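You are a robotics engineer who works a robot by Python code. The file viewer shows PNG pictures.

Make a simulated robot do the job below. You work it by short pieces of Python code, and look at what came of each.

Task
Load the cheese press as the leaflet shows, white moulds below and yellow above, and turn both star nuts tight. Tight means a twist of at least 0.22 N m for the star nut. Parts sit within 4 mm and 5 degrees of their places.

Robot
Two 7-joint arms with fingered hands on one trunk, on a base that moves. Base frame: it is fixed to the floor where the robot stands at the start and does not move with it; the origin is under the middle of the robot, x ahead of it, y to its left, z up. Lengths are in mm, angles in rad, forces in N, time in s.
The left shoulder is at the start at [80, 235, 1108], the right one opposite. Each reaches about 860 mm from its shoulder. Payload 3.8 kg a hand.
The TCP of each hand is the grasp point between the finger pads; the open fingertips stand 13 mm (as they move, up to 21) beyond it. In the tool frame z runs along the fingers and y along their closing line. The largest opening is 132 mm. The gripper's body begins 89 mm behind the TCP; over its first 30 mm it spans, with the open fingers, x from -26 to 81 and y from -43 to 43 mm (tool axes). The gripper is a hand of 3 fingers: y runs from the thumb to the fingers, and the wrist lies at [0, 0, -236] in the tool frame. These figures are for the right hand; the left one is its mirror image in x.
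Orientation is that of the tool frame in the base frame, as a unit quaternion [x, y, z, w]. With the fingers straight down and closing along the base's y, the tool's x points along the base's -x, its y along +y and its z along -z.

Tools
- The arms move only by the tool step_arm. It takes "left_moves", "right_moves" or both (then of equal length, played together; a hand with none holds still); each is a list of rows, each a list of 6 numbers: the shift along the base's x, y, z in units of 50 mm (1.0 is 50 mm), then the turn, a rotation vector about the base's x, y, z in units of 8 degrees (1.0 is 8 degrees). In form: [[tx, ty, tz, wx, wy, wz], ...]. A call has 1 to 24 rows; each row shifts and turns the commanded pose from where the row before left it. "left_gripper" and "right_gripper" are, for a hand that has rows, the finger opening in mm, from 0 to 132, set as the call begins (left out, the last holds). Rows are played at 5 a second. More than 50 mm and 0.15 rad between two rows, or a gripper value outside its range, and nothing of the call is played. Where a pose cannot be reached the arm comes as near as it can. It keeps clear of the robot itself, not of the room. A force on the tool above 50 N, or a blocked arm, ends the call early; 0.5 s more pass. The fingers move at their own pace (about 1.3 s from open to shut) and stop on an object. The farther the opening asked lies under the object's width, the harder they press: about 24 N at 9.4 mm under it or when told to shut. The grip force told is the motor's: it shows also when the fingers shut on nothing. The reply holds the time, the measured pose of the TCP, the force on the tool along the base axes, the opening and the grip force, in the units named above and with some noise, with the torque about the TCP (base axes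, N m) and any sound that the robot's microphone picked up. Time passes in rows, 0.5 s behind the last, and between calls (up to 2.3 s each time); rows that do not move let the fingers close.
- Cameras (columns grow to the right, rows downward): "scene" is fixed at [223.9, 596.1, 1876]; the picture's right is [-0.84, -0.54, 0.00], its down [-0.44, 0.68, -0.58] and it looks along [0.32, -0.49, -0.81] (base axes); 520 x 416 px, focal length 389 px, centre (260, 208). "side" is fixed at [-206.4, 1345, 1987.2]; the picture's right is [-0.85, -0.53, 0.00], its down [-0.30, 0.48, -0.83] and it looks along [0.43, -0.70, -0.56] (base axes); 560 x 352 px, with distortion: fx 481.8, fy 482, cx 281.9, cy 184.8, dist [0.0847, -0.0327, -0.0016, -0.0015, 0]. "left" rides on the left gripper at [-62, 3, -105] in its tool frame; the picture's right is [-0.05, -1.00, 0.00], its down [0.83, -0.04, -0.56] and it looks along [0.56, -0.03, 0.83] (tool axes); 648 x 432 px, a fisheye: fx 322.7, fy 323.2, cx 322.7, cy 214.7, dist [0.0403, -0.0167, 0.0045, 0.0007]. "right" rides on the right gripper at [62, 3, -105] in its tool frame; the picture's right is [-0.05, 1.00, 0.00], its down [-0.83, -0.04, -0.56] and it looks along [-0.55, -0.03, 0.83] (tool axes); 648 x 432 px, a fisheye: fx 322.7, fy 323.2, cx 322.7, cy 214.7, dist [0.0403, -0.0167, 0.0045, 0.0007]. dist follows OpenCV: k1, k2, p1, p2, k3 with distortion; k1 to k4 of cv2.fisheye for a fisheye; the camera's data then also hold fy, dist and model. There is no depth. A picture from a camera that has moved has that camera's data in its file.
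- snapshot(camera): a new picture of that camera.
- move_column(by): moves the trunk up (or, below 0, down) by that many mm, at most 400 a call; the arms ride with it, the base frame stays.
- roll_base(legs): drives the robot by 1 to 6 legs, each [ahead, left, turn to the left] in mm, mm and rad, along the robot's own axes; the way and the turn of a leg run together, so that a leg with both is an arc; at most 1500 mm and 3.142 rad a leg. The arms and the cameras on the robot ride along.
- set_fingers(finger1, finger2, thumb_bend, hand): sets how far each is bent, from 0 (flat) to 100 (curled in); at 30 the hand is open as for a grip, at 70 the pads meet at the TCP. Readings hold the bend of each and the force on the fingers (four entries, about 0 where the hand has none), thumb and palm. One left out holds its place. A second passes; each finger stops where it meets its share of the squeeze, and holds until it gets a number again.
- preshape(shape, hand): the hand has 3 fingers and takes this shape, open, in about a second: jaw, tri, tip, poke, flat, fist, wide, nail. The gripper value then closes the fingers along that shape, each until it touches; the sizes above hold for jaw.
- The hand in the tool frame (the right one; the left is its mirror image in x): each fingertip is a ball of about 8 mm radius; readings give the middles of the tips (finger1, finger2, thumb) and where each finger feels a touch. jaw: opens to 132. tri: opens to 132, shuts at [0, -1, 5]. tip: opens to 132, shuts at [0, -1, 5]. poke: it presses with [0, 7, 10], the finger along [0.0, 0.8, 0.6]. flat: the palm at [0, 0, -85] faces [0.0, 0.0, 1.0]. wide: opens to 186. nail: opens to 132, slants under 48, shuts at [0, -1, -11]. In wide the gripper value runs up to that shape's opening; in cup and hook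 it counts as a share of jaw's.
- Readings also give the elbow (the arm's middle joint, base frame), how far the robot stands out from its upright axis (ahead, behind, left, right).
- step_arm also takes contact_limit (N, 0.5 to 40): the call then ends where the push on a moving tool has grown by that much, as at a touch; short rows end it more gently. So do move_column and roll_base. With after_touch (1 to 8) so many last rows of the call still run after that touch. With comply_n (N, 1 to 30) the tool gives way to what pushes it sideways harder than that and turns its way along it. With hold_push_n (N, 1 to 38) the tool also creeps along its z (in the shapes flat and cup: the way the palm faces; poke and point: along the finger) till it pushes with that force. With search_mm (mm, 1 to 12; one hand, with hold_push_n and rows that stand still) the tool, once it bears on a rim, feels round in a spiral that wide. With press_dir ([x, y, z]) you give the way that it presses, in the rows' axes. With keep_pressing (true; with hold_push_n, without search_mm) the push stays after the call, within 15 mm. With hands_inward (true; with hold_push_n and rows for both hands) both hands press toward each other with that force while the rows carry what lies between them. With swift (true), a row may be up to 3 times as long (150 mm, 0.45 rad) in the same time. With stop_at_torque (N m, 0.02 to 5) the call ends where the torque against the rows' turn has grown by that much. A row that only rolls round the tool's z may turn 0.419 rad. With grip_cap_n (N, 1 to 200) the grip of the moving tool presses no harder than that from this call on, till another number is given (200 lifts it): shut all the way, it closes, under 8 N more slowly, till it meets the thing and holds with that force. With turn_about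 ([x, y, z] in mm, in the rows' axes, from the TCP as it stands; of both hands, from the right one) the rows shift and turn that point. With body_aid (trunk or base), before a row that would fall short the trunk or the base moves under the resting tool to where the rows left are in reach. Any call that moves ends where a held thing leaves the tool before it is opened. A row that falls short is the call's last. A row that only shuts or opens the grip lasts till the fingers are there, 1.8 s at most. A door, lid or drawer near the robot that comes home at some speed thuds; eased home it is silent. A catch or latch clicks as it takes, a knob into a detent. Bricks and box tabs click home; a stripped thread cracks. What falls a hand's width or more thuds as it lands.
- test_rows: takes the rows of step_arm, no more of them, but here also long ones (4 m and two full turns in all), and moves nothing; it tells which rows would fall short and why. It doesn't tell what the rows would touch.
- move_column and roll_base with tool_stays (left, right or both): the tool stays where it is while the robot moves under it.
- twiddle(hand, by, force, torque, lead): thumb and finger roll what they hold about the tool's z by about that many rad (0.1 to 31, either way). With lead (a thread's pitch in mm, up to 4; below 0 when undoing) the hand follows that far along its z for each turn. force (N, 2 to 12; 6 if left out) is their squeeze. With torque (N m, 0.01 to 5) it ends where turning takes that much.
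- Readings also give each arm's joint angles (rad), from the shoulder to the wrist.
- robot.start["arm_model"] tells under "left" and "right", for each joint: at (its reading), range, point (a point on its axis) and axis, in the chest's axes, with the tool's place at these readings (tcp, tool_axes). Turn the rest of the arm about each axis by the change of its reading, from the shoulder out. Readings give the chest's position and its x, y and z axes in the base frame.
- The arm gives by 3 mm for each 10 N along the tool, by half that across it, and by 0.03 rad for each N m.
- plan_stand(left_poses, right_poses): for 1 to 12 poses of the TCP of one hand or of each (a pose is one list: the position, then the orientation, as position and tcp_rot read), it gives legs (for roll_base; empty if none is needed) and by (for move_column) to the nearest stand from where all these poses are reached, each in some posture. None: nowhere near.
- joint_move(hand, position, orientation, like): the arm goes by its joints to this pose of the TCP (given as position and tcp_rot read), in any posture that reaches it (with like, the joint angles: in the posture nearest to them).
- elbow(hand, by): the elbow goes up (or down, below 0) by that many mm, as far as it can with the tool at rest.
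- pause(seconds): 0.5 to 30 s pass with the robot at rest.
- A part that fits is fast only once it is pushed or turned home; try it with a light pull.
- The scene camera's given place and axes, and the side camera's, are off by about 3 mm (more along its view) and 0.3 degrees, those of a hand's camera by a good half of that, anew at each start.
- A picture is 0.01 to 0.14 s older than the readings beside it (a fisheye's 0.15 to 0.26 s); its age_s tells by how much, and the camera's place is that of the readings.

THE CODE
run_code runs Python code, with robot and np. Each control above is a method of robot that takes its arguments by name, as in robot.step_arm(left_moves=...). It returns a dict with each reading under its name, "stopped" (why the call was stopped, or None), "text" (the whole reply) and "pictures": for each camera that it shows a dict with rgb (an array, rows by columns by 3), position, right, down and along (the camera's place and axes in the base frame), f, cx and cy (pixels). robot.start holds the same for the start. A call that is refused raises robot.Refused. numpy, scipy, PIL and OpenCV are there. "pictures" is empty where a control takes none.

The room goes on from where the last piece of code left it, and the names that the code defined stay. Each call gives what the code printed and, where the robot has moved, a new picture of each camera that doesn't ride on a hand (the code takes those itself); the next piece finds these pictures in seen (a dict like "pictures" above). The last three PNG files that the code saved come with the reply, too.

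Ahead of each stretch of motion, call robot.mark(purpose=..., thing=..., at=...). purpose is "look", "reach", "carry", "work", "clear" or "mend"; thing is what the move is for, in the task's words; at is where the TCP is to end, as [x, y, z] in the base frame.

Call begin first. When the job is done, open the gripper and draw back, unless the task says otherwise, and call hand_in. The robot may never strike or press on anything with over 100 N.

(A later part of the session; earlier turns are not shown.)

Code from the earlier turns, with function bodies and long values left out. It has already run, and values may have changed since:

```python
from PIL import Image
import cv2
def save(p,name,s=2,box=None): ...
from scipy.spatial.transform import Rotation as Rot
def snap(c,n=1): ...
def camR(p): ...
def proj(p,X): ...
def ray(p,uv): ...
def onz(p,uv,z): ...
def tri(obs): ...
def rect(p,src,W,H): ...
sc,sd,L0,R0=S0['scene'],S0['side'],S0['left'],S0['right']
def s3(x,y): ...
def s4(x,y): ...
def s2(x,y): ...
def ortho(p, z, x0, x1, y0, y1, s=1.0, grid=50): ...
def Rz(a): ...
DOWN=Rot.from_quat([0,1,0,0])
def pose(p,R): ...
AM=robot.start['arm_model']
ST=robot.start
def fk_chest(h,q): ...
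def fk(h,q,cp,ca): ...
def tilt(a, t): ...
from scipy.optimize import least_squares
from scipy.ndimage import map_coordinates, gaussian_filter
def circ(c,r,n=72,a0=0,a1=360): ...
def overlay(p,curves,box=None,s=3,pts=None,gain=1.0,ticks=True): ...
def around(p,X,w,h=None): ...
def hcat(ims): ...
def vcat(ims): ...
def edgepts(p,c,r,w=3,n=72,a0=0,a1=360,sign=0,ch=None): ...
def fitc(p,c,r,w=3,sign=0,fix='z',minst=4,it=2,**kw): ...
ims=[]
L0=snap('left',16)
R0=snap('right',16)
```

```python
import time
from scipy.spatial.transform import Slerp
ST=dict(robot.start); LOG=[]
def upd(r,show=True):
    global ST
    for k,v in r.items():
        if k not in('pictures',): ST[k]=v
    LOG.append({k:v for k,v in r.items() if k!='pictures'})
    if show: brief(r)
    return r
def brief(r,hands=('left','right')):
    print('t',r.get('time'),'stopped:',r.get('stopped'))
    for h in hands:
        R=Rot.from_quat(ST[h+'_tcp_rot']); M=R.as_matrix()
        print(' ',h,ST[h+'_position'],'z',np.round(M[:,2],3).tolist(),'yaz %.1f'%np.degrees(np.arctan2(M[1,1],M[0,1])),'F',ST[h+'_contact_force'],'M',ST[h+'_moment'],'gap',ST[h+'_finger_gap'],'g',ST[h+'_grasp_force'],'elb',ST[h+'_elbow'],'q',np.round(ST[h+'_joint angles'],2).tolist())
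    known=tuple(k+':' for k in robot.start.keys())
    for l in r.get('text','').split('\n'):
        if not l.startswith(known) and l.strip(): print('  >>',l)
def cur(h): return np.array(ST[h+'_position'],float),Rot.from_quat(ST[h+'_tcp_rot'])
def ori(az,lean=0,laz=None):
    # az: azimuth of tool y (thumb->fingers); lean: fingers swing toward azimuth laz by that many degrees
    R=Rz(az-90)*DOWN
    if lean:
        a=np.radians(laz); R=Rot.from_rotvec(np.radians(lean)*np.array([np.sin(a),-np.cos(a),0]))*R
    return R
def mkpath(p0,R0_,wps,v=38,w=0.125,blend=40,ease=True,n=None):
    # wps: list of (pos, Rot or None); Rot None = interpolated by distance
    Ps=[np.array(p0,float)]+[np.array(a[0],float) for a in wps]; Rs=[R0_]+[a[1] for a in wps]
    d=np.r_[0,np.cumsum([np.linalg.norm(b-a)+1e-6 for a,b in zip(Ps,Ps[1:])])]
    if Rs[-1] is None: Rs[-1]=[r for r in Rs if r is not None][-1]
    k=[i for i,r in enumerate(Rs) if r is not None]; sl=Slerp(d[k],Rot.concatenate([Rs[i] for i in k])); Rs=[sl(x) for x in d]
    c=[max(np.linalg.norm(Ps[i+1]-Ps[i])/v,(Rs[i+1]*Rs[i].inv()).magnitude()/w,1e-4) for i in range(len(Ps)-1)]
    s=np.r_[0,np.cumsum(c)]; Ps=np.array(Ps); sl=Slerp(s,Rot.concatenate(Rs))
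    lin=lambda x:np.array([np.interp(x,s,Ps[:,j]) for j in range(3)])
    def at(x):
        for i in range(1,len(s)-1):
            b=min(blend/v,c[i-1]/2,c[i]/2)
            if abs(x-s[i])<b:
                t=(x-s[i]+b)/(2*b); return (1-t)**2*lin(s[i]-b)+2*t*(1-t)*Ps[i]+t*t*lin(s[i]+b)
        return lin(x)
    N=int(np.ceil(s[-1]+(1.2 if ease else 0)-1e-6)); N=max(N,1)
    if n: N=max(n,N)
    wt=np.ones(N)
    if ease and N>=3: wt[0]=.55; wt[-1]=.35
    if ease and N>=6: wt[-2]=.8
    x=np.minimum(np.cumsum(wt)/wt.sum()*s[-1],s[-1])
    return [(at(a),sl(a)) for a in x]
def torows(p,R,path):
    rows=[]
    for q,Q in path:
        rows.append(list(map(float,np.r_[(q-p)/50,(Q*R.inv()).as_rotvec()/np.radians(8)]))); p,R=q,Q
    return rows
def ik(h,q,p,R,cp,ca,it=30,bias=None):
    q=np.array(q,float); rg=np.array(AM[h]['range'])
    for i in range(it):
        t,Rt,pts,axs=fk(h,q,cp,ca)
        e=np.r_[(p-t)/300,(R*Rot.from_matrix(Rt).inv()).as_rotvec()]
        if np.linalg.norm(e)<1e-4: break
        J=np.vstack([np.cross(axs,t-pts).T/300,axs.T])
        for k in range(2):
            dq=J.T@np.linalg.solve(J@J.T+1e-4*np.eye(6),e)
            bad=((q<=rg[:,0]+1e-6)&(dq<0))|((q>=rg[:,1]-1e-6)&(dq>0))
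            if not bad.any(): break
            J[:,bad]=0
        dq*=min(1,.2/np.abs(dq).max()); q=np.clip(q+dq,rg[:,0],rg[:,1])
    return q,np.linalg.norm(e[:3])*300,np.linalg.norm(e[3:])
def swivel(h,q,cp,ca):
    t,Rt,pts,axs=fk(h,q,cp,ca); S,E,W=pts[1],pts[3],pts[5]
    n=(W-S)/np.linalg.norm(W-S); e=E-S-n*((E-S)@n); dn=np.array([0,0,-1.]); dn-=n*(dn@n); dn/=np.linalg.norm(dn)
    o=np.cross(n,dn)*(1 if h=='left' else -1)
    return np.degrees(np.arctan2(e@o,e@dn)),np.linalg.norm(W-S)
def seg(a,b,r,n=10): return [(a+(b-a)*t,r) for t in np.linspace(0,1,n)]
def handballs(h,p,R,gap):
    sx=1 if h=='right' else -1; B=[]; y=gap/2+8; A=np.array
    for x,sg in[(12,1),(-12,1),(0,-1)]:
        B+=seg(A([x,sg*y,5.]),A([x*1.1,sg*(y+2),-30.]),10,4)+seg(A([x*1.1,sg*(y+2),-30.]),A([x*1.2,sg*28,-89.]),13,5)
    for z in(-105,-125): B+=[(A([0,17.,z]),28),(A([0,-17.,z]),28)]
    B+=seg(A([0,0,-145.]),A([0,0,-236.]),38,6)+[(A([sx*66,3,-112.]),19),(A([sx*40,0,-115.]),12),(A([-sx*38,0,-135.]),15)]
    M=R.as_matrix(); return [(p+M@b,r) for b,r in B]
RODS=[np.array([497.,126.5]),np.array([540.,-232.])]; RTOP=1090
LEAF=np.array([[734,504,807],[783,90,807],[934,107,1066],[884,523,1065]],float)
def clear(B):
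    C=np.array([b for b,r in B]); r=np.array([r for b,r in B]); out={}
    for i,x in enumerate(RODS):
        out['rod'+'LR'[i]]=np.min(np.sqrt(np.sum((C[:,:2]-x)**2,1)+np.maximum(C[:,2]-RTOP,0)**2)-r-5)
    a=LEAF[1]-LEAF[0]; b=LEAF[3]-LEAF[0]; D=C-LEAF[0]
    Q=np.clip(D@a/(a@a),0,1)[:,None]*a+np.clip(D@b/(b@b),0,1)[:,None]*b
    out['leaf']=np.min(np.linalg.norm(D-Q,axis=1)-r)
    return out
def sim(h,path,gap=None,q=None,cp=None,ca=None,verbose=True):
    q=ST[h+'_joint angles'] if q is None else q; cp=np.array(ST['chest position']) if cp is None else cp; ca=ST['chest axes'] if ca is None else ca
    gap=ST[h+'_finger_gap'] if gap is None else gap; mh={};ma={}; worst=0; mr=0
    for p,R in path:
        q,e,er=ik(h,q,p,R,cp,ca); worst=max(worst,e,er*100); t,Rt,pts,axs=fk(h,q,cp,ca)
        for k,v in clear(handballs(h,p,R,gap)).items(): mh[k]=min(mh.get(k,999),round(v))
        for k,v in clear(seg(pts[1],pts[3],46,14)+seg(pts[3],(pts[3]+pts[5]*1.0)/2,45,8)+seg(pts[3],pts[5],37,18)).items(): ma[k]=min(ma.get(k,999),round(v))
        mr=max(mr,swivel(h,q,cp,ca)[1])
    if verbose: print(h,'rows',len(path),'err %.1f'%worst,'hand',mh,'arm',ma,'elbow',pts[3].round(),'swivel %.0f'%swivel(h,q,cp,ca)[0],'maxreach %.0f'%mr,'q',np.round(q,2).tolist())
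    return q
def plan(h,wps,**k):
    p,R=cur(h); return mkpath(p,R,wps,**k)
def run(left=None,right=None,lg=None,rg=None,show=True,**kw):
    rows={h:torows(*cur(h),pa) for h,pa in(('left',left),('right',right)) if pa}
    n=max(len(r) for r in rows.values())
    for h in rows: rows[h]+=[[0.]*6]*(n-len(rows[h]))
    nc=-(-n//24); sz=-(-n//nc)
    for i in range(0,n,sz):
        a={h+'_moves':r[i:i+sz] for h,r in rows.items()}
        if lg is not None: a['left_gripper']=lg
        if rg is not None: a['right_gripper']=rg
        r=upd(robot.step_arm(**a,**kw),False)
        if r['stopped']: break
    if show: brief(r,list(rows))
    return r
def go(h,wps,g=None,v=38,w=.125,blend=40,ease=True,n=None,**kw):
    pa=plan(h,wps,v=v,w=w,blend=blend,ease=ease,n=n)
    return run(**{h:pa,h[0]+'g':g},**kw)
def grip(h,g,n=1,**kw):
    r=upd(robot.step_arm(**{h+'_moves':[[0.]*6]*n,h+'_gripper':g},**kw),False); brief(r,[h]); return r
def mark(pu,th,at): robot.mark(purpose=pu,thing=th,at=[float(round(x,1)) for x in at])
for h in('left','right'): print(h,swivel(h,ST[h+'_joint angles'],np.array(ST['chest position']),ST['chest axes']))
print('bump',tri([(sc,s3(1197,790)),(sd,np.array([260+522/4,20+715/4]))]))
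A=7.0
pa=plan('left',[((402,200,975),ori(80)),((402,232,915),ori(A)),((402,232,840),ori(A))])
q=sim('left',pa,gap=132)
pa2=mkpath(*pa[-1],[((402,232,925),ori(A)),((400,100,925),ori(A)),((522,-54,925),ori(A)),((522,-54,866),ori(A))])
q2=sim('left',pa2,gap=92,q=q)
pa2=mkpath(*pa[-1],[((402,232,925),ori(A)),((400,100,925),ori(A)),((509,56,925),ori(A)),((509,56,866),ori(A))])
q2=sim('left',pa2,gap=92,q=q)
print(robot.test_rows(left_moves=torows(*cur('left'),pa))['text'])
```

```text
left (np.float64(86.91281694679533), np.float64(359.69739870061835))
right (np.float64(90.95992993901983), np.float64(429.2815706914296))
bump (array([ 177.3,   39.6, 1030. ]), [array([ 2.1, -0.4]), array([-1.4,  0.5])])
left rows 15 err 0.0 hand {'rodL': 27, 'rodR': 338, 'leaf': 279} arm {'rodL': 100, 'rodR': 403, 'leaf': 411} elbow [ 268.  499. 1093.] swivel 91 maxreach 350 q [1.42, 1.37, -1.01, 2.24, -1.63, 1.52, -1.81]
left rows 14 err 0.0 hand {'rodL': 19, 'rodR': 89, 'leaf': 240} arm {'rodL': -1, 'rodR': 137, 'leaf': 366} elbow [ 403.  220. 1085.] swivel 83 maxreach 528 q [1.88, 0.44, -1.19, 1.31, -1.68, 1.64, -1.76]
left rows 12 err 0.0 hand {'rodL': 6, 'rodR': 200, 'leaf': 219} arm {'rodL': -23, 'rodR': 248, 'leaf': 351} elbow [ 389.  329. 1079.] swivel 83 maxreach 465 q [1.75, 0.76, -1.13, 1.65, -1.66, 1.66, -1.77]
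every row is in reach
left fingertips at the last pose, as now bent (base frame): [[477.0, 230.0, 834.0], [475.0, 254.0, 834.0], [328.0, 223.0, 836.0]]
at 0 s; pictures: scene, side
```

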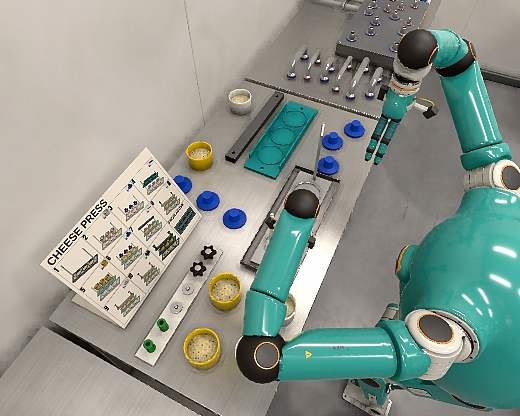

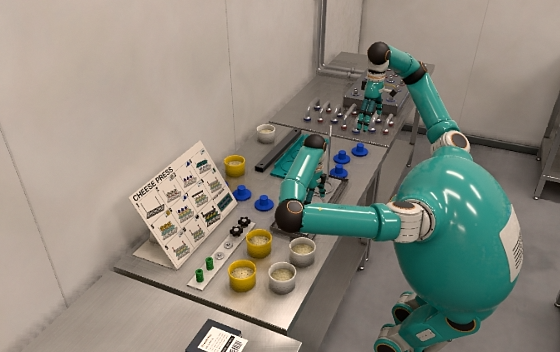

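```python
def iksw(h,q,p,R,sw,cp,ca,it=60):
    q,e,er=ik(h,q,p,R,cp,ca); rg=np.array(AM[h]['range'])
    for i in range(it):
        s0=swivel(h,q,cp,ca)[0]; d=(sw-s0+180)%360-180
        if abs(d)<.5: break
        t,Rt,pts,axs=fk(h,q,cp,ca); J=np.vstack([np.cross(axs,t-pts).T/300,axs.T]); nv=np.linalg.svd(J)[2][-1]
        g=((swivel(h,q+nv*1e-3,cp,ca)[0]-s0+180)%360-180)/1e-3
        q2=q+nv*np.clip(d/g,-.1,.1)
        if np.any(q2<rg[:,0]-.002) or np.any(q2>rg[:,1]+.002): break
        q,e,er=ik(h,q2,p,R,cp,ca)
    return q
cp0=np.array(ST['chest position']); ca0=ST['chest axes']
for nm,pp in [('W1',(402,232,840)),('W2',(395,375,840)),('mid',(522,-54,866)),('left',(509,56,866))]:
    print(nm)
    for sw in [110,130,150,170]:
        qq=iksw('left',q,np.array(pp,float),ori(A),sw,cp0,ca0); sim('left',[(np.array(pp,float),ori(A))],gap=92,q=qq)
```

```text
W1
left rows 1 err 0.0 hand {'rodL': 69, 'rodR': 395, 'leaf': 299} arm {'rodL': 100, 'rodR': 442, 'leaf': 411} elbow [ 276.  482. 1182.] swivel 110 maxreach 323 q [1.99, 1.43, -1.72, 2.24, -1.54, 1.21, -1.81]
left rows 1 err 0.0 hand {'rodL': 69, 'rodR': 395, 'leaf': 299} arm {'rodL': 100, 'rodR': 442, 'leaf': 411} elbow [ 286.  434. 1264.] swivel 130 maxreach 327 q [2.51, 1.28, -2.37, 2.23, -1.42, 0.87, -1.84]
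left rows 1 err 0.0 hand {'rodL': 69, 'rodR': 395, 'leaf': 299} arm {'rodL': 100, 'rodR': 442, 'leaf': 411} elbow [ 290.  404. 1294.] swivel 139 maxreach 329 q [2.64, 1.17, -2.56, 2.22, -1.34, 0.73, -1.88]
left rows 1 err 0.0 hand {'rodL': 69, 'rodR': 395, 'leaf': 299} arm {'rodL': 100, 'rodR': 442, 'leaf': 411} elbow [ 290.  404. 1294.] swivel 139 maxreach 329 q [2.64, 1.17, -2.56, 2.22, -1.34, 0.73, -1.88]
W2
left rows 1 err 0.0 hand {'rodL': 181, 'rodR': 534, 'leaf': 289} arm {'rodL': 227, 'rodR': 582, 'leaf': 403} elbow [ 166.  540. 1174.] swivel 110 maxreach 346 q [1.55, 1.8, -1.36, 2.16, -1.5, 1.23, -2.29]
left rows 1 err 0.0 hand {'rodL': 181, 'rodR': 534, 'leaf': 289} arm {'rodL': 227, 'rodR': 582, 'leaf': 403} elbow [ 180.  521. 1224.] swivel 120 maxreach 352 q [2.6, 1.72, -2.54, 2.13, -1.46, 1.04, -2.31]
left rows 1 err 0.0 hand {'rodL': 181, 'rodR': 534, 'leaf': 289} arm {'rodL': 227, 'rodR': 582, 'leaf': 403} elbow [ 180.  521. 1224.] swivel 120 maxreach 352 q [2.6, 1.72, -2.54, 2.13, -1.46, 1.04, -2.31]
left rows 1 err 0.0 hand {'rodL': 181, 'rodR': 534, 'leaf': 289} arm {'rodL': 227, 'rodR': 582, 'leaf': 403} elbow [ 180.  521. 1224.] swivel 120 maxreach 352 q [2.6, 1.72, -2.54, 2.13, -1.46, 1.04, -2.31]
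mid
left rows 1 err 0.0 hand {'rodL': 124, 'rodR': 89, 'leaf': 240} arm {'rodL': 22, 'rodR': 137, 'leaf': 367} elbow [ 399.  212. 1165.] swivel 110 maxreach 527 q [2.14, 0.49, -1.62, 1.32, -1.31, 1.33, -1.78]
left rows 1 err 0.0 hand {'rodL': 124, 'rodR': 89, 'leaf': 240} arm {'rodL': 51, 'rodR': 137, 'leaf': 367} elbow [ 385.  186. 1215.] swivel 130 maxreach 527 q [2.34, 0.44, -1.94, 1.31, -1.02, 1.13, -1.88]
left rows 1 err 0.0 hand {'rodL': 124, 'rodR': 89, 'leaf': 240} arm {'rodL': 81, 'rodR': 137, 'leaf': 367} elbow [ 361.  147. 1254.] swivel 150 maxreach 528 q [2.51, 0.34, -2.24, 1.31, -0.66, 0.96, -2.05]
left rows 1 err 0.0 hand {'rodL': 124, 'rodR': 89, 'leaf': 240} arm {'rodL': 108, 'rodR': 137, 'leaf': 367} elbow [ 332.  101. 1273.] swivel 170 maxreach 530 q [2.64, 0.19, -2.53, 1.3, -0.23, 0.87, -2.31]
left
left rows 1 err 0.0 hand {'rodL': 14, 'rodR': 200, 'leaf': 219} arm {'rodL': -6, 'rodR': 248, 'leaf': 351} elbow [ 386.  318. 1179.] swivel 110 maxreach 464 q [2.11, 0.82, -1.65, 1.65, -1.36, 1.29, -1.79]
left rows 1 err 0.0 hand {'rodL': 14, 'rodR': 200, 'leaf': 219} arm {'rodL': 7, 'rodR': 248, 'leaf': 351} elbow [ 374.  283. 1243.] swivel 130 maxreach 465 q [2.37, 0.75, -2.03, 1.65, -1.1, 1.03, -1.89]
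left rows 1 err 0.0 hand {'rodL': 14, 'rodR': 200, 'leaf': 219} arm {'rodL': 19, 'rodR': 248, 'leaf': 351} elbow [ 354.  230. 1290.] swivel 150 maxreach 467 q [2.57, 0.61, -2.36, 1.64, -0.75, 0.82, -2.09]
left rows 1 err 0.0 hand {'rodL': 14, 'rodR': 200, 'leaf': 219} arm {'rodL': 24, 'rodR': 248, 'leaf': 351} elbow [ 339.  191. 1308.] swivel 163 maxreach 468 q [2.67, 0.48, -2.54, 1.63, -0.47, 0.72, -2.29]
at 0 s; pictures: none, as the robot has not moved
```

```python
def simj(h,q0,q1,gap=None,n=30):
    cp=np.array(ST['chest position']); ca=ST['chest axes']; gap=ST[h+'_finger_gap'] if gap is None else gap
    mh={};ma={};T=[]
    for s in np.linspace(0,1,n):
        q=np.array(q0)*(1-s)+np.array(q1)*s; t,Rt,pts,axs=fk(h,q,cp,ca); T.append(t)
        for k,v in clear(handballs(h,t,Rot.from_matrix(Rt),gap)).items(): mh[k]=min(mh.get(k,999),round(v))
        for k,v in clear(seg(pts[1],pts[3],46,14)+seg(pts[3],pts[5],37,18)).items(): ma[k]=min(ma.get(k,999),round(v))
    print('hand',mh,'arm',ma); print(np.array(T)[::4].round())
q0=ST['left_joint angles']
tp=np.array([400,234,935.])
qa=iksw('left',q,tp,ori(A),132,cp0,ca0); print(qa.round(2).tolist())
simj('left',q0,qa)
qb=sim('left',mkpath(tp,ori(A),[((402,232,840),ori(A))]),q=qa)
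pa2=mkpath(np.array([402,232,840.]),ori(A),[((402,232,925),ori(A)),((385,110,925),ori(A)),((522,-54,925),ori(A)),((522,-54,866),ori(A))])
q2=sim('left',pa2,gap=92,q=qb)
```

```text
[2.91, 1.3, -2.55, 2.21, -1.1, 0.98, -2.05]
hand {'rodL': 2, 'rodR': 318, 'leaf': 305} arm {'rodL': 89, 'rodR': 366, 'leaf': 460}
[[411. 155. 988.]
 [406. 149. 976.]
 [402. 151. 965.]
 [399. 159. 955.]
 [398. 172. 946.]
 [398. 189. 941.]
 [399. 208. 937.]
 [400. 229. 935.]]
left rows 4 err 0.0 hand {'rodL': 69, 'rodR': 395, 'leaf': 279} arm {'rodL': 100, 'rodR': 442, 'leaf': 411} elbow [ 290.  403. 1295.] swivel 140 maxreach 329 q [2.64, 1.17, -2.57, 2.22, -1.33, 0.72, -1.89]
left rows 14 err 0.0 hand {'rodL': 24, 'rodR': 89, 'leaf': 240} arm {'rodL': 68, 'rodR': 137, 'leaf': 367} elbow [ 372.  166. 1239.] swivel 141 maxreach 528 q [2.44, 0.39, -2.11, 1.31, -0.82, 1.03, -1.97]
at 0 s; pictures: none, as the robot has not moved
```

```python
mark('reach','white mould',(402,232,840))
r=go('left',[((400,200,975),ori(78)),((402,232,905),ori(A))],g=116)
L1=snap('left',6)
save(overlay(L1,[circ((402,232,862),46),circ((509,56,826),48),circ((522,-54,826),48),circ((535,-164,826),48)],s=2),'a.png',1)
print(swivel('left',ST['left_joint angles'],np.array(ST['chest position']),ST['chest axes']),ST['chest position'],ST['robot x, y, heading'])
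```

```text
t 3.1 stopped: None
  left [404.1, 232.8, 904.5] z [0.001, 0.004, -1.0] yaz 7.0 F [-0.7, -0.2, 0.1] M [-0.03, 0.0, -0.01] gap 115.9 g 0.1 elb [269.5, 495.2, 1119.4] q [1.56, 1.41, -0.93, 2.23, -1.46, 1.64, -1.82]
  >> left joints allow a turn about the tool's z of: [1.047, -4.712]
(np.float64(89.30065422964823), np.float64(326.2813417716659)) [35.7, 0.8, 1096.5] [-1.2, 2.3, -0.005]
at 3 s; pictures: scene, side, a.png
```

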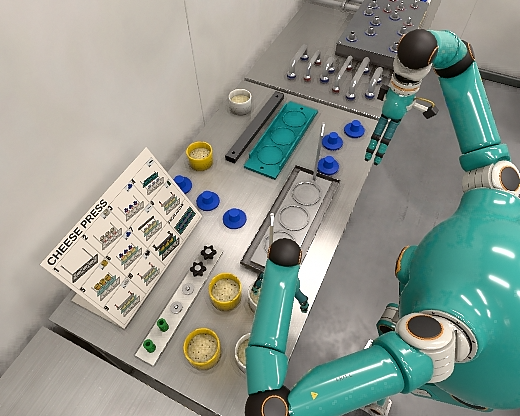

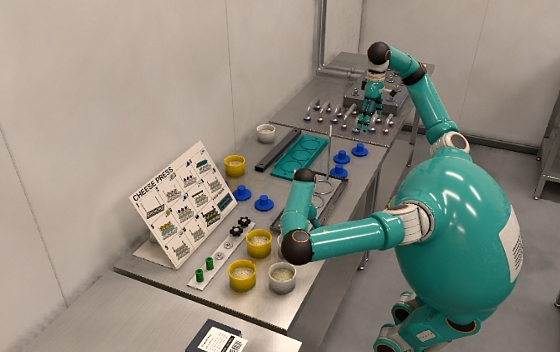

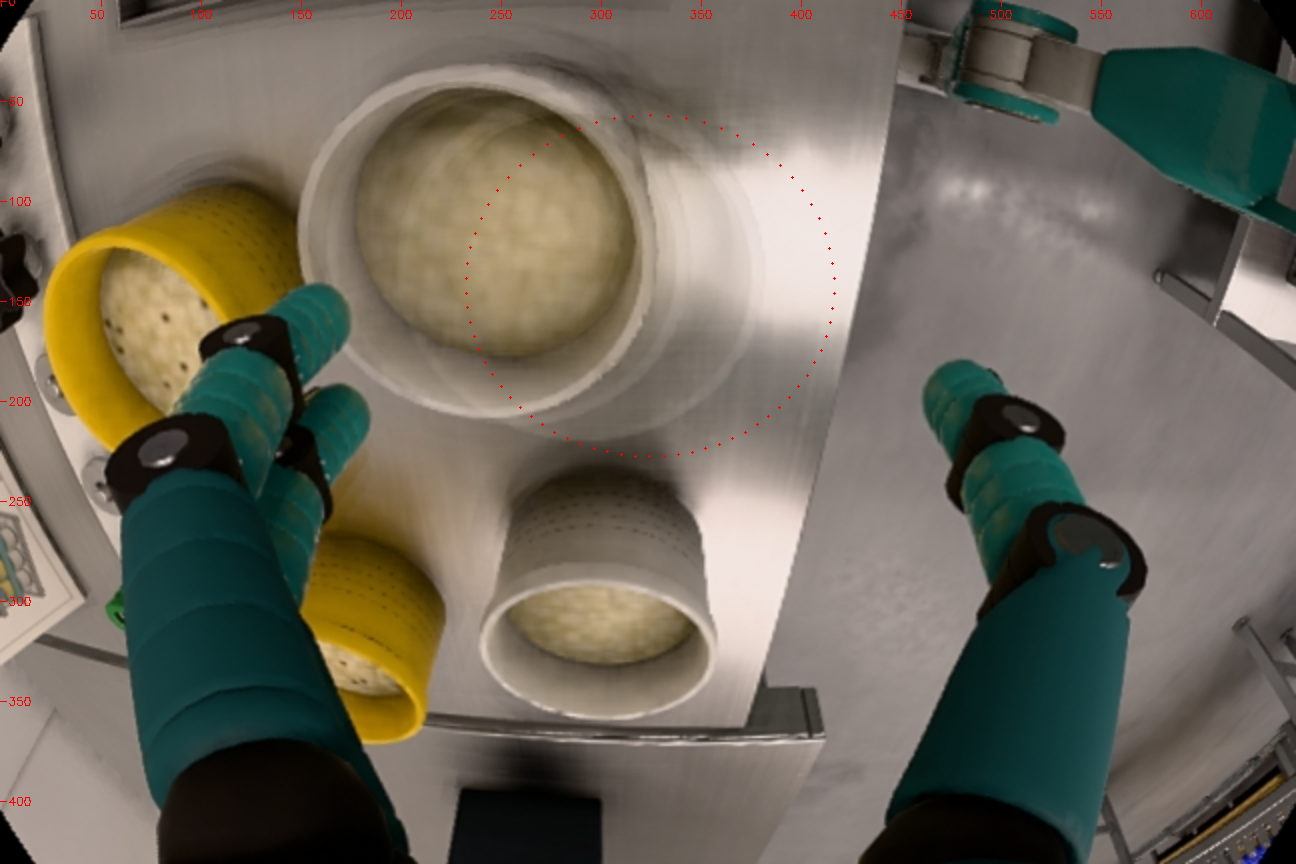

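```python
L1=snap('left',4); sc1=snap('scene',4); sd1=snap('side',4)
c,r_,E,e=fitc(L1,(443,232,862),46,w=8,sign=0,it=3); print(c,r_,e)
save(overlay(L1,[circ(c,r_)],s=2),'a.png',1)
save(hcat([overlay(sc,[],(170,220,330,390),4),overlay(sc1,[],(170,220,330,390),4)]),'b.png',1)
save(hcat([overlay(sd,[],(200,200,350,320),4),overlay(sd1,[],(200,200,350,320),4)]),'c.png',1)
print(r['text'])
```

```text
[447.9 229.4 862. ] 43.63765350382397 0.2669387364541649
time: 3.1
left_position: [404.1, 232.8, 904.5]
left_tcp_rot: [0.663, 0.749, 0.002, -0.001]
left_contact_force: [-0.7, -0.2, 0.1]
left_moment: [-0.03, 0.0, -0.01]
left_finger_gap: 115.9
left_grasp_force: 0.1
left_shape: jaw
left_bend: [35.0, 35.0, 35.0]
left_finger forces: [0.0, 0.0, 0.1, 0.1, 0.0, 0.0]
left_fingertips: [[-11.7, 66.1, 5.8], [12.0, 66.2, 5.1], [-0.3, -67.1, 4.6]]
left_joint angles: [1.559, 1.412, -0.929, 2.232, -1.456, 1.635, -1.817]
left_elbow: [269.5, 495.2, 1119.4]
right_position: [344.6, -139.1, 1205.4]
right_tcp_rot: [0.001, 1.0, 0.0, 0.0]
right_contact_force: [0.6, -0.2, -0.7]
right_moment: [0.01, -0.02, -0.02]
right_finger_gap: 132.1
right_grasp_force: 0.0
right_shape: jaw
right_bend: [30.0, 30.0, 30.0]
right_finger forces: [0.0, 0.0, 0.0, 0.0, 0.0, 0.0]
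right_fingertips: [[11.1, 73.7, 5.5], [-11.9, 74.3, 5.0], [-0.2, -74.8, 4.2]]
right_joint angles: [2.508, 1.169, -1.061, 1.803, 2.328, -2.021, -0.112]
right_elbow: [292.5, -395.5, 1296.7]
left joints allow a turn about the tool's z of: [1.047, -4.712]
trunk travel left (down, up): [-400.0, 82.0]
robot x, y, heading: [-1.2, 2.3, -0.005]
stands out: [484.0, 280.0, 561.0, 465.0]
chest position: [35.7, 0.8, 1096.5]
chest axes: [[0.9114, 0.0, -0.4115], [0.0, 1.0, 0.0], [0.4115, 0.0, 0.9114]]
at 3 s; pictures: a.png, b.png, c.png
```

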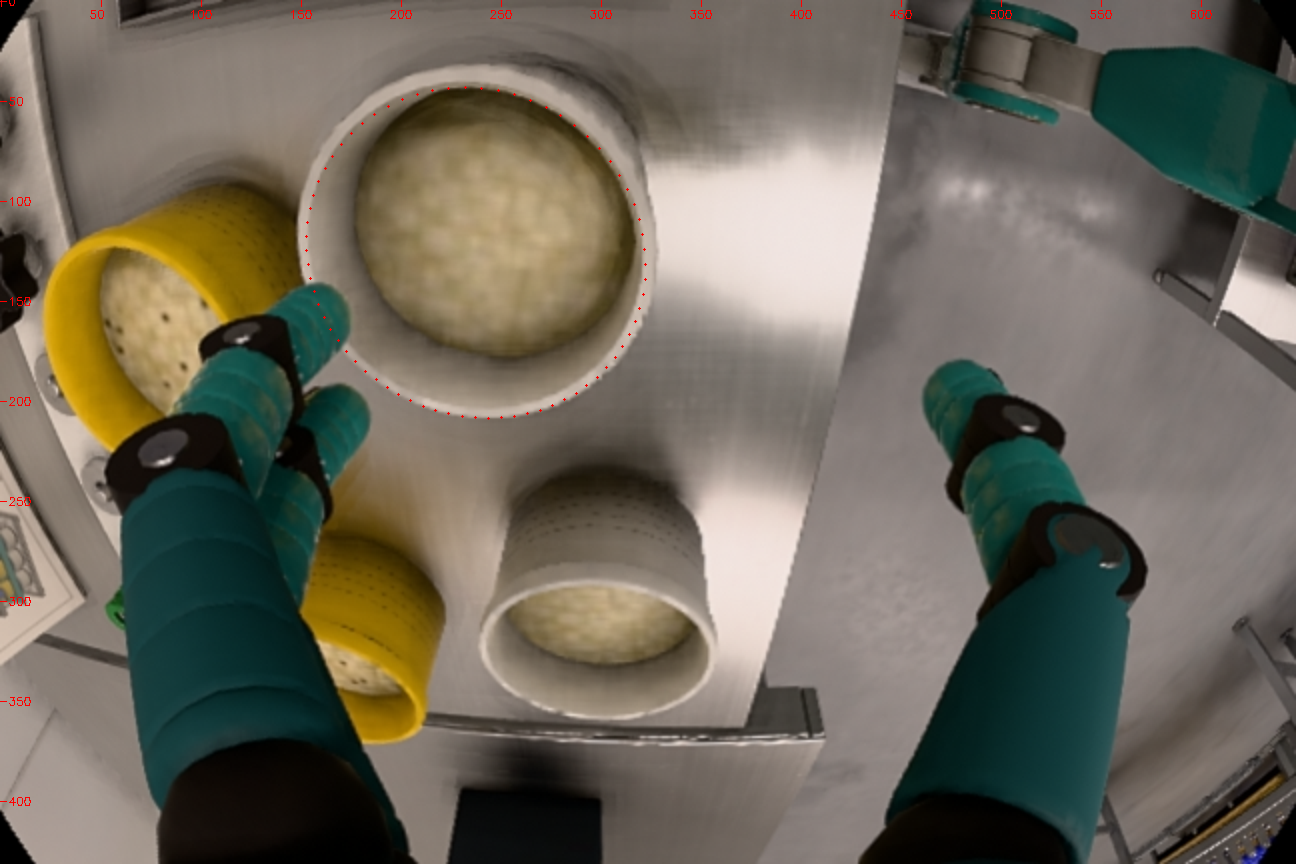

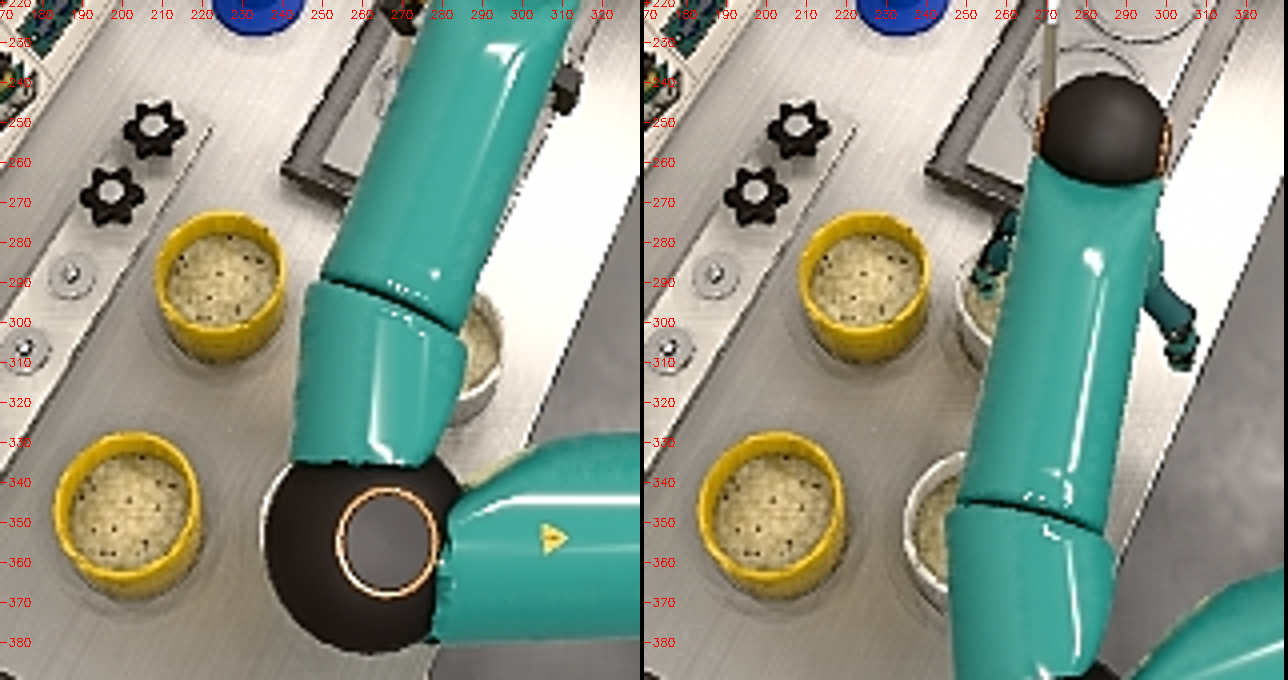

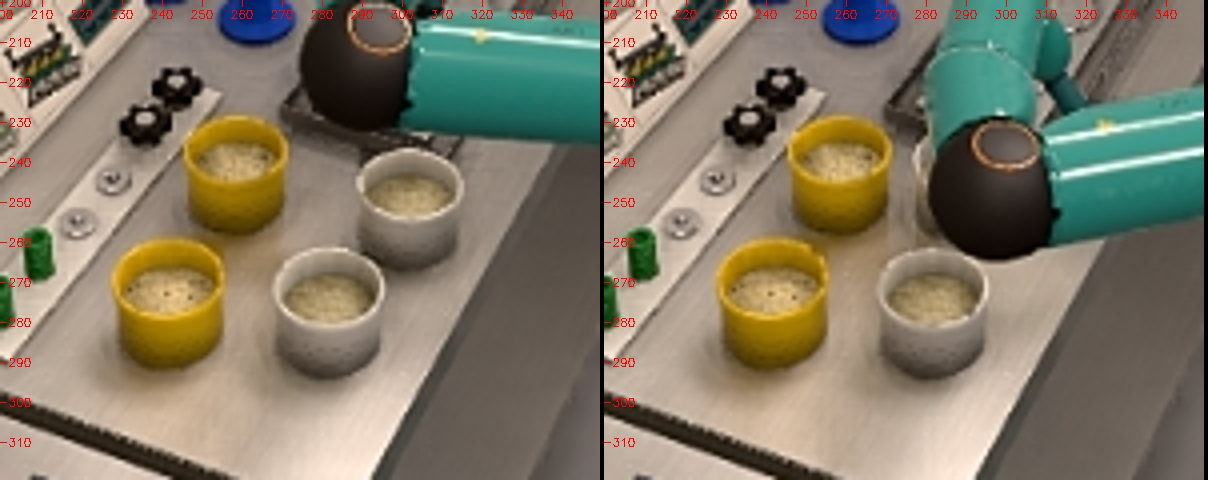

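```python
def px(p,uv,z): return onz(p,uv,z)[0]
def fitpts(p,uvs,z=None,r=None):
    uvs=np.array(uvs,float); Q=onz(p,uvs,z); c0=Q.mean(0)
    def f(x):
        Q=onz(p,uvs,z if r is None else x[2]); return np.hypot(Q[:,0]-x[0],Q[:,1]-x[1])-(x[2] if r is None else r)
    o=least_squares(f,[c0[0],c0[1],30 if r is None else z]); return o.x,np.abs(o.fun).max()
pts=[s2(*a) for a in [(298,235),(340,125),(400,77),(470,64),(560,83),(630,150),(657,250),(635,330),(570,396),(485,418),(400,394)]]
print(fitpts(L1,pts,862))
c,r_,E,e=fitc(L1,(448,227,862),46,w=2,sign=0,it=2); print(c,r_,e)
pts=[s2(*a) for a in [(481,650),(510,595),(590,565),(680,592),(717,650),(685,700),(600,718),(520,700)]]
print(fitpts(L1,pts,862))
c2,r2,E2,e=fitc(L1,(395,373,862),46,w=2.5,sign=0,it=2); print(c2,r2,e)
c3,r3,E3,e=fitc(L0,(395,373,862),45.5,w=2,sign=0,it=2); print(c3,r3,e)
save(hcat([overlay(L1,[circ(c,r_)],around(L1,c,105),3,E),overlay(L1,[circ(c2,r2)],around(L1,c2,70),3,E2),overlay(L0,[circ(c3,r3)],around(L0,c3,65),3,E3)]),'a.png',1)
```

```text
(array([447.6, 226.4,  46. ]), np.float64(0.9158316345736282))
[447.8 226.8 862. ] 46.00876374359866 0.20615017983387673
(array([396.7, 373. ,  46.7]), np.float64(2.9310044520768486))
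[396.7 375.6 862. ] 45.37856285192518 0.17434356563116538
[396.9 376.3 862. ] 44.25780632861612 0.2489525279395508
at 3 s; pictures: a.png
```

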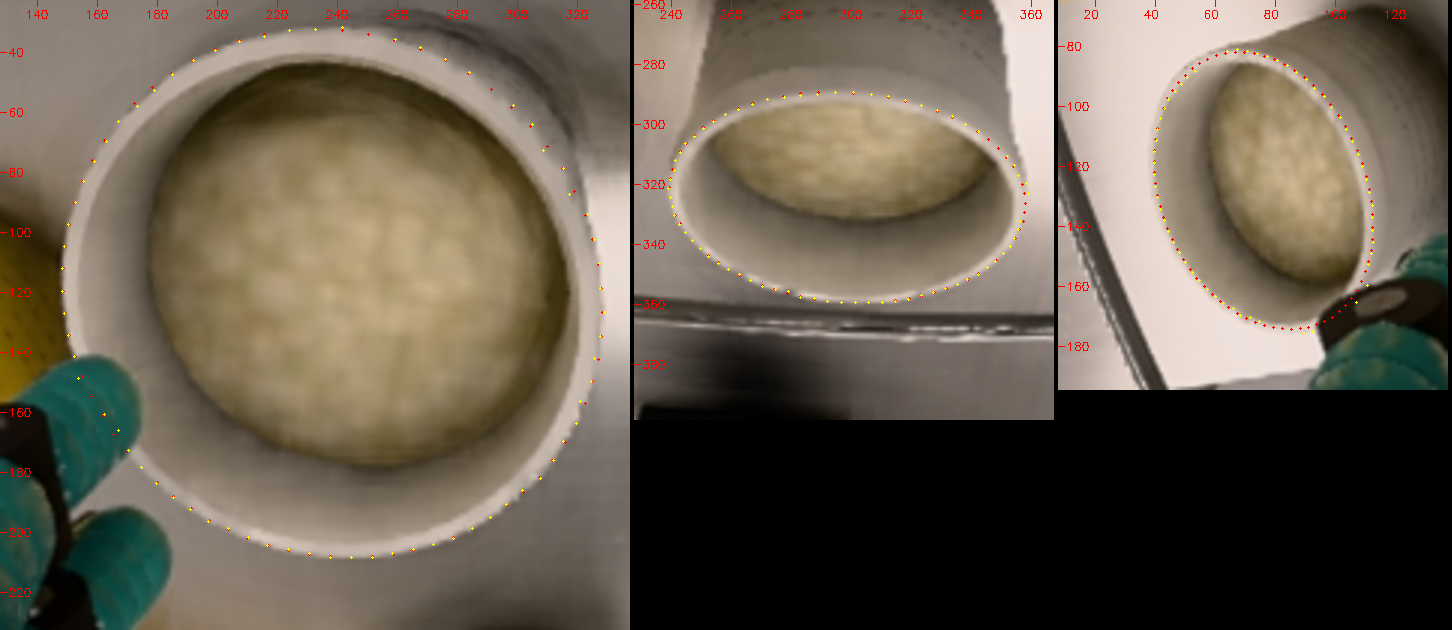

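```python
W1=np.array([447.8,226.8])
wps=[((*W1,895),ori(-22)),((*W1,842),ori(-22))]
sim('left',plan('left',wps,blend=15),gap=110)
mark('reach','white mould',(*W1,842))
r=go('left',wps,g=110,blend=15,v=25)
L2=snap('left',1)
c,r_,E,e=fitc(L2,(*W1,862),45.5,w=6,sign=0,it=3); print(c,r_,e)
save(overlay(L2,[circ(c,r_)],s=2),'a.png',1)
```

```text
left rows 7 err 0.0 hand {'rodL': 46, 'rodR': 388, 'leaf': 248} arm {'rodL': 70, 'rodR': 426, 'leaf': 374} elbow [ 292.  482. 1080.] swivel 89 maxreach 369 q [1.48, 1.28, -1.01, 2.07, -1.62, 1.57, -2.4]
t 5.4 stopped: None
  left [447.1, 226.1, 841.7] z [-0.007, -0.0, -1.0] yaz -21.9 F [0.3, 0.2, -0.6] M [0.0, -0.01, 0.0] gap 109.3 g 0.0 elb [291.6, 475.7, 1082.9] q [1.45, 1.27, -1.0, 2.05, -1.63, 1.57, -2.41]
  >> left joints allow a turn about the tool's z of: [0.524, -5.411]
[446.8 226.3 862. ] 44.4075490735494 0.2724586726025464
at 5 s; pictures: scene, side, a.png
```

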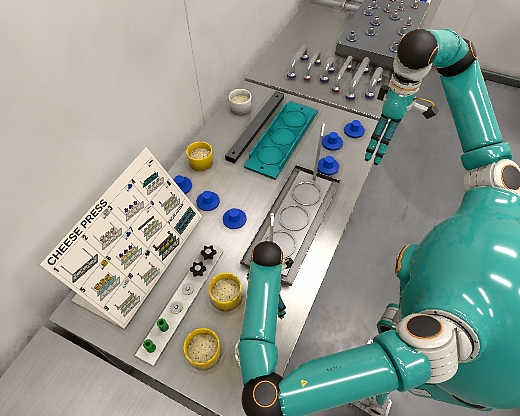

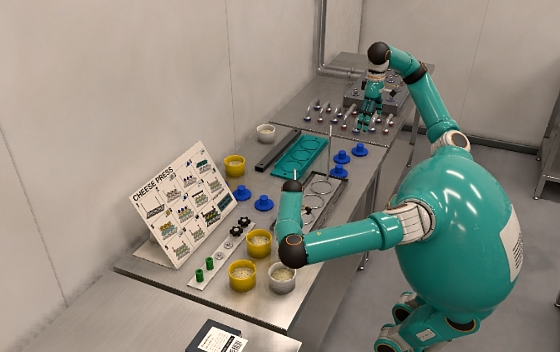

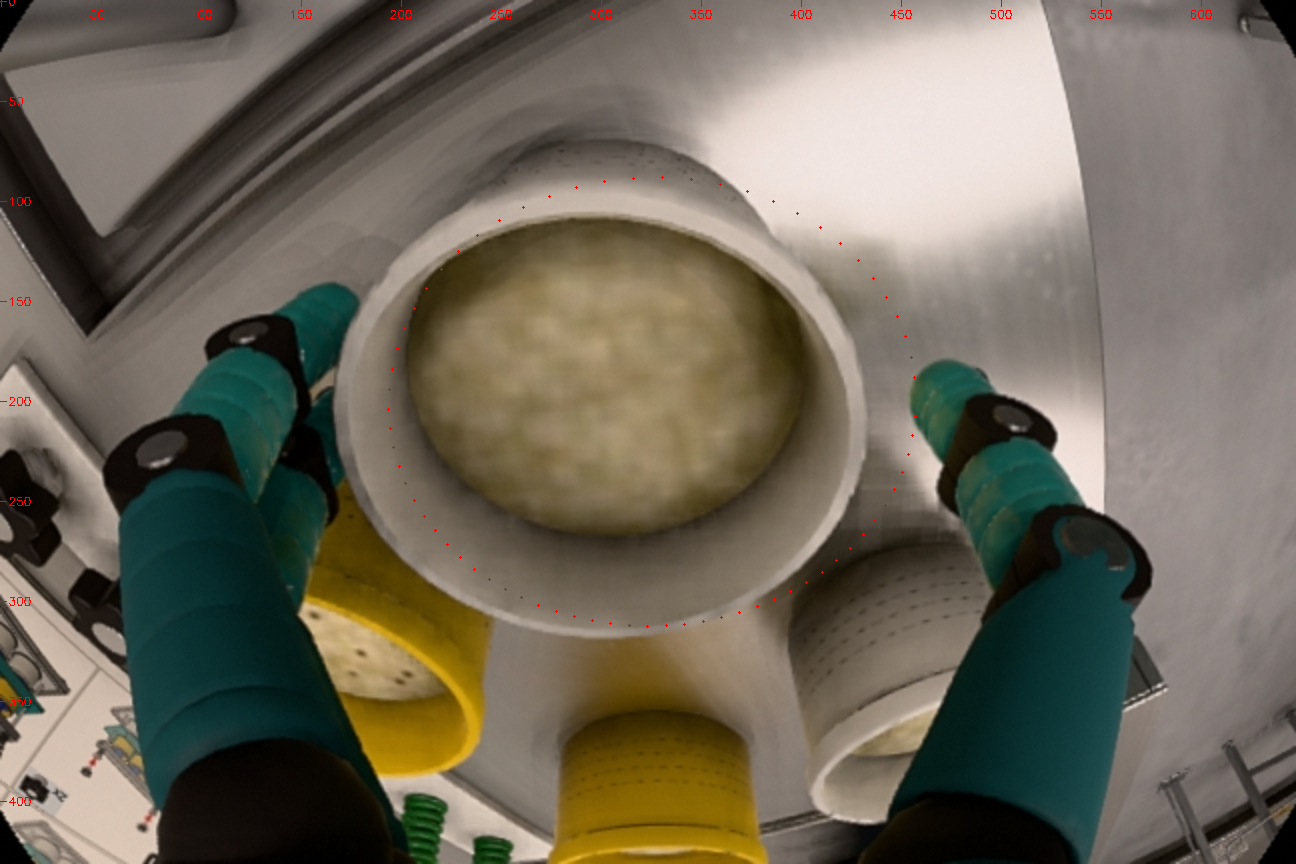

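```python
L2=snap('left',3)
pts=[s2(*a) for a in [(335,400),(370,290),(470,203),(600,178),(740,215),(835,305),(866,420),(835,525),(740,610),(610,637),(480,610),(380,525)]]
print(fitpts(L2,pts,862),fitpts(L2,pts,862,45.5))
x,_=fitpts(L2,pts,862)
c,r_,E,e=fitc(L2,(*x[:2],862),x[2],w=2,sign=0,it=2); print(c,r_,e)
p,R=cur('left'); tips=[p+R.apply(t) for t in ST['left_fingertips']]
save(overlay(L2,[circ(c,r_),circ((396.8,375.8,862),45.5),circ((510.5,433,862),45.5),circ((554,272,862),45.5)]+[circ(t,8,24) for t in tips],s=2),'a.png',1)
print(L2['position'],L1['position'])
```

```text
(array([456.1, 225.2,  45.9]), np.float64(0.9777609130109965)) (array([455.9, 224.7, 862.8]), np.float64(0.9763744480455614))
[456.6 225.4 862. ] 45.92459871154469 0.15454327831919557
[428.8 167.5 948.6] [ 413.1  170.9 1009.4]
at 5 s; pictures: a.png
```

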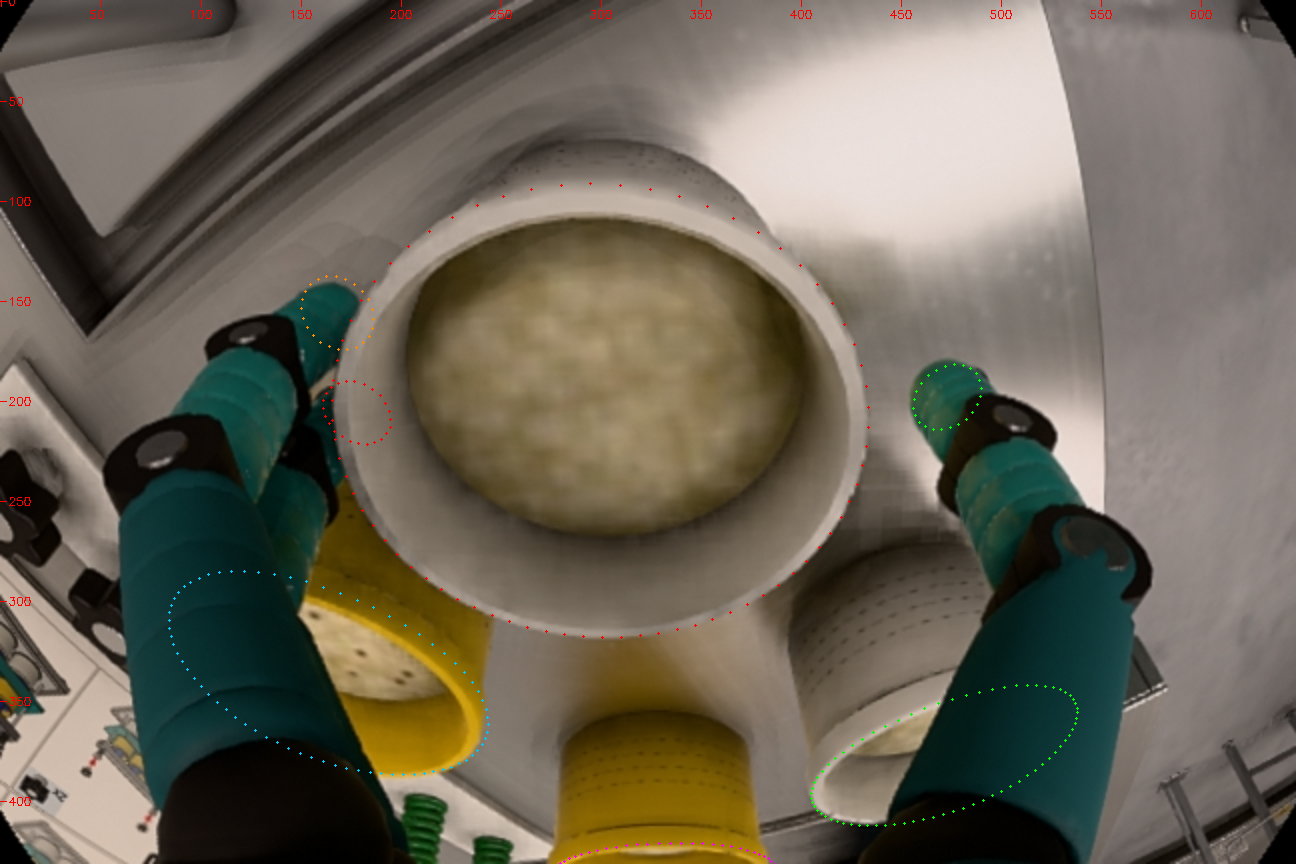

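```python
W1=np.array([456.5,225.3])
mark('reach','white mould',(*W1,842))
r=go('left',[((*W1,842),ori(-22))],g=104,ease=False,show=False)
r=grip('left',0,grip_cap_n=16)
print(ST['left_fingertips'],ST['left_finger forces'])
L3=snap('left',3)
c,r_,E,e=fitc(L3,(*W1,862),45.8,w=4,sign=0,it=3); print(c,r_,e)
save(overlay(L3,[circ(c,r_)],s=2),'a.png',1)
def mount(h,p,st=None):
    st=st or ST; t=np.array(st[h+'_position']); R=Rot.from_quat(st[h+'_tcp_rot'])
    return R.inv().apply(p['position']-t),R.inv().apply(camR(p))
np.set_printoptions(precision=4)
print(mount('left',L3)); print(mount('left',L0,robot.start)); print(mount('left',L1,LOG[0])); print(mount('right',R0,robot.start));print(mount('right',snap('right')))
np.set_printoptions(precision=1)
```

```text
t 7.4 stopped: None
  left [456.0, 225.4, 842.2] z [0.006, -0.005, -1.0] yaz -21.6 F [1.3, 0.0, 0.7] M [0.0, -0.02, -0.03] gap 82.9 g 16.2 elb [291.1, 475.3, 1077.7] q [1.46, 1.26, -1.0, 2.02, -1.64, 1.57, -2.43]
  >> left_mean force: [0.11, 0.05, 0.15]
  >> left_touch: [[-11.6, 41.2, 5.1], [11.9, 42.7, 5.1], [-0.4, -46.3, 4.1]]
  >> right_mean force: [0.26, 0.09, -0.03]
  >> left joints allow a turn about the tool's z of: [0.524, -5.411]
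[[-12.2, 47.8, 4.9], [12.2, 48.2, 5.3], [-0.4, -52.3, 3.5]] [5.8, 5.8, 0.1, 0.1, 10.8, 0.1]
[456.1 226.  862. ] 45.31265406814277 0.26844478385790893
(array([ -62.2569,    2.9819, -105.8035]), array([[-0.0499, -0.9988, -0.0055],
       [ 0.8309, -0.0384, -0.5551],
       [ 0.5541, -0.0322,  0.8318]]))
(array([ -62.2,    4.5, -105. ]), array([[-0.0526, -0.9987, -0.0022],
       [ 0.831 , -0.0425, -0.5548],
       [ 0.5539, -0.0311,  0.832 ]]))
(array([ -62.0991,    1.5964, -105.1559]), array([[-0.0516, -0.9986,  0.0019],
       [ 0.8307, -0.044 , -0.5549],
       [ 0.5543, -0.0271,  0.832 ]]))
(array([  61.3067,    3.2774, -103.9   ]), array([[-0.0514,  0.9987, -0.0018],
       [-0.8305, -0.0438, -0.5553],
       [-0.5547, -0.027 ,  0.8316]]))
(array([  61.3067,    3.2774, -103.8   ]), array([[-0.0515,  0.9987, -0.0018],
       [-0.8305, -0.0438, -0.5552],
       [-0.5547, -0.027 ,  0.8316]]))
at 7 s; pictures: scene, side, a.png
```

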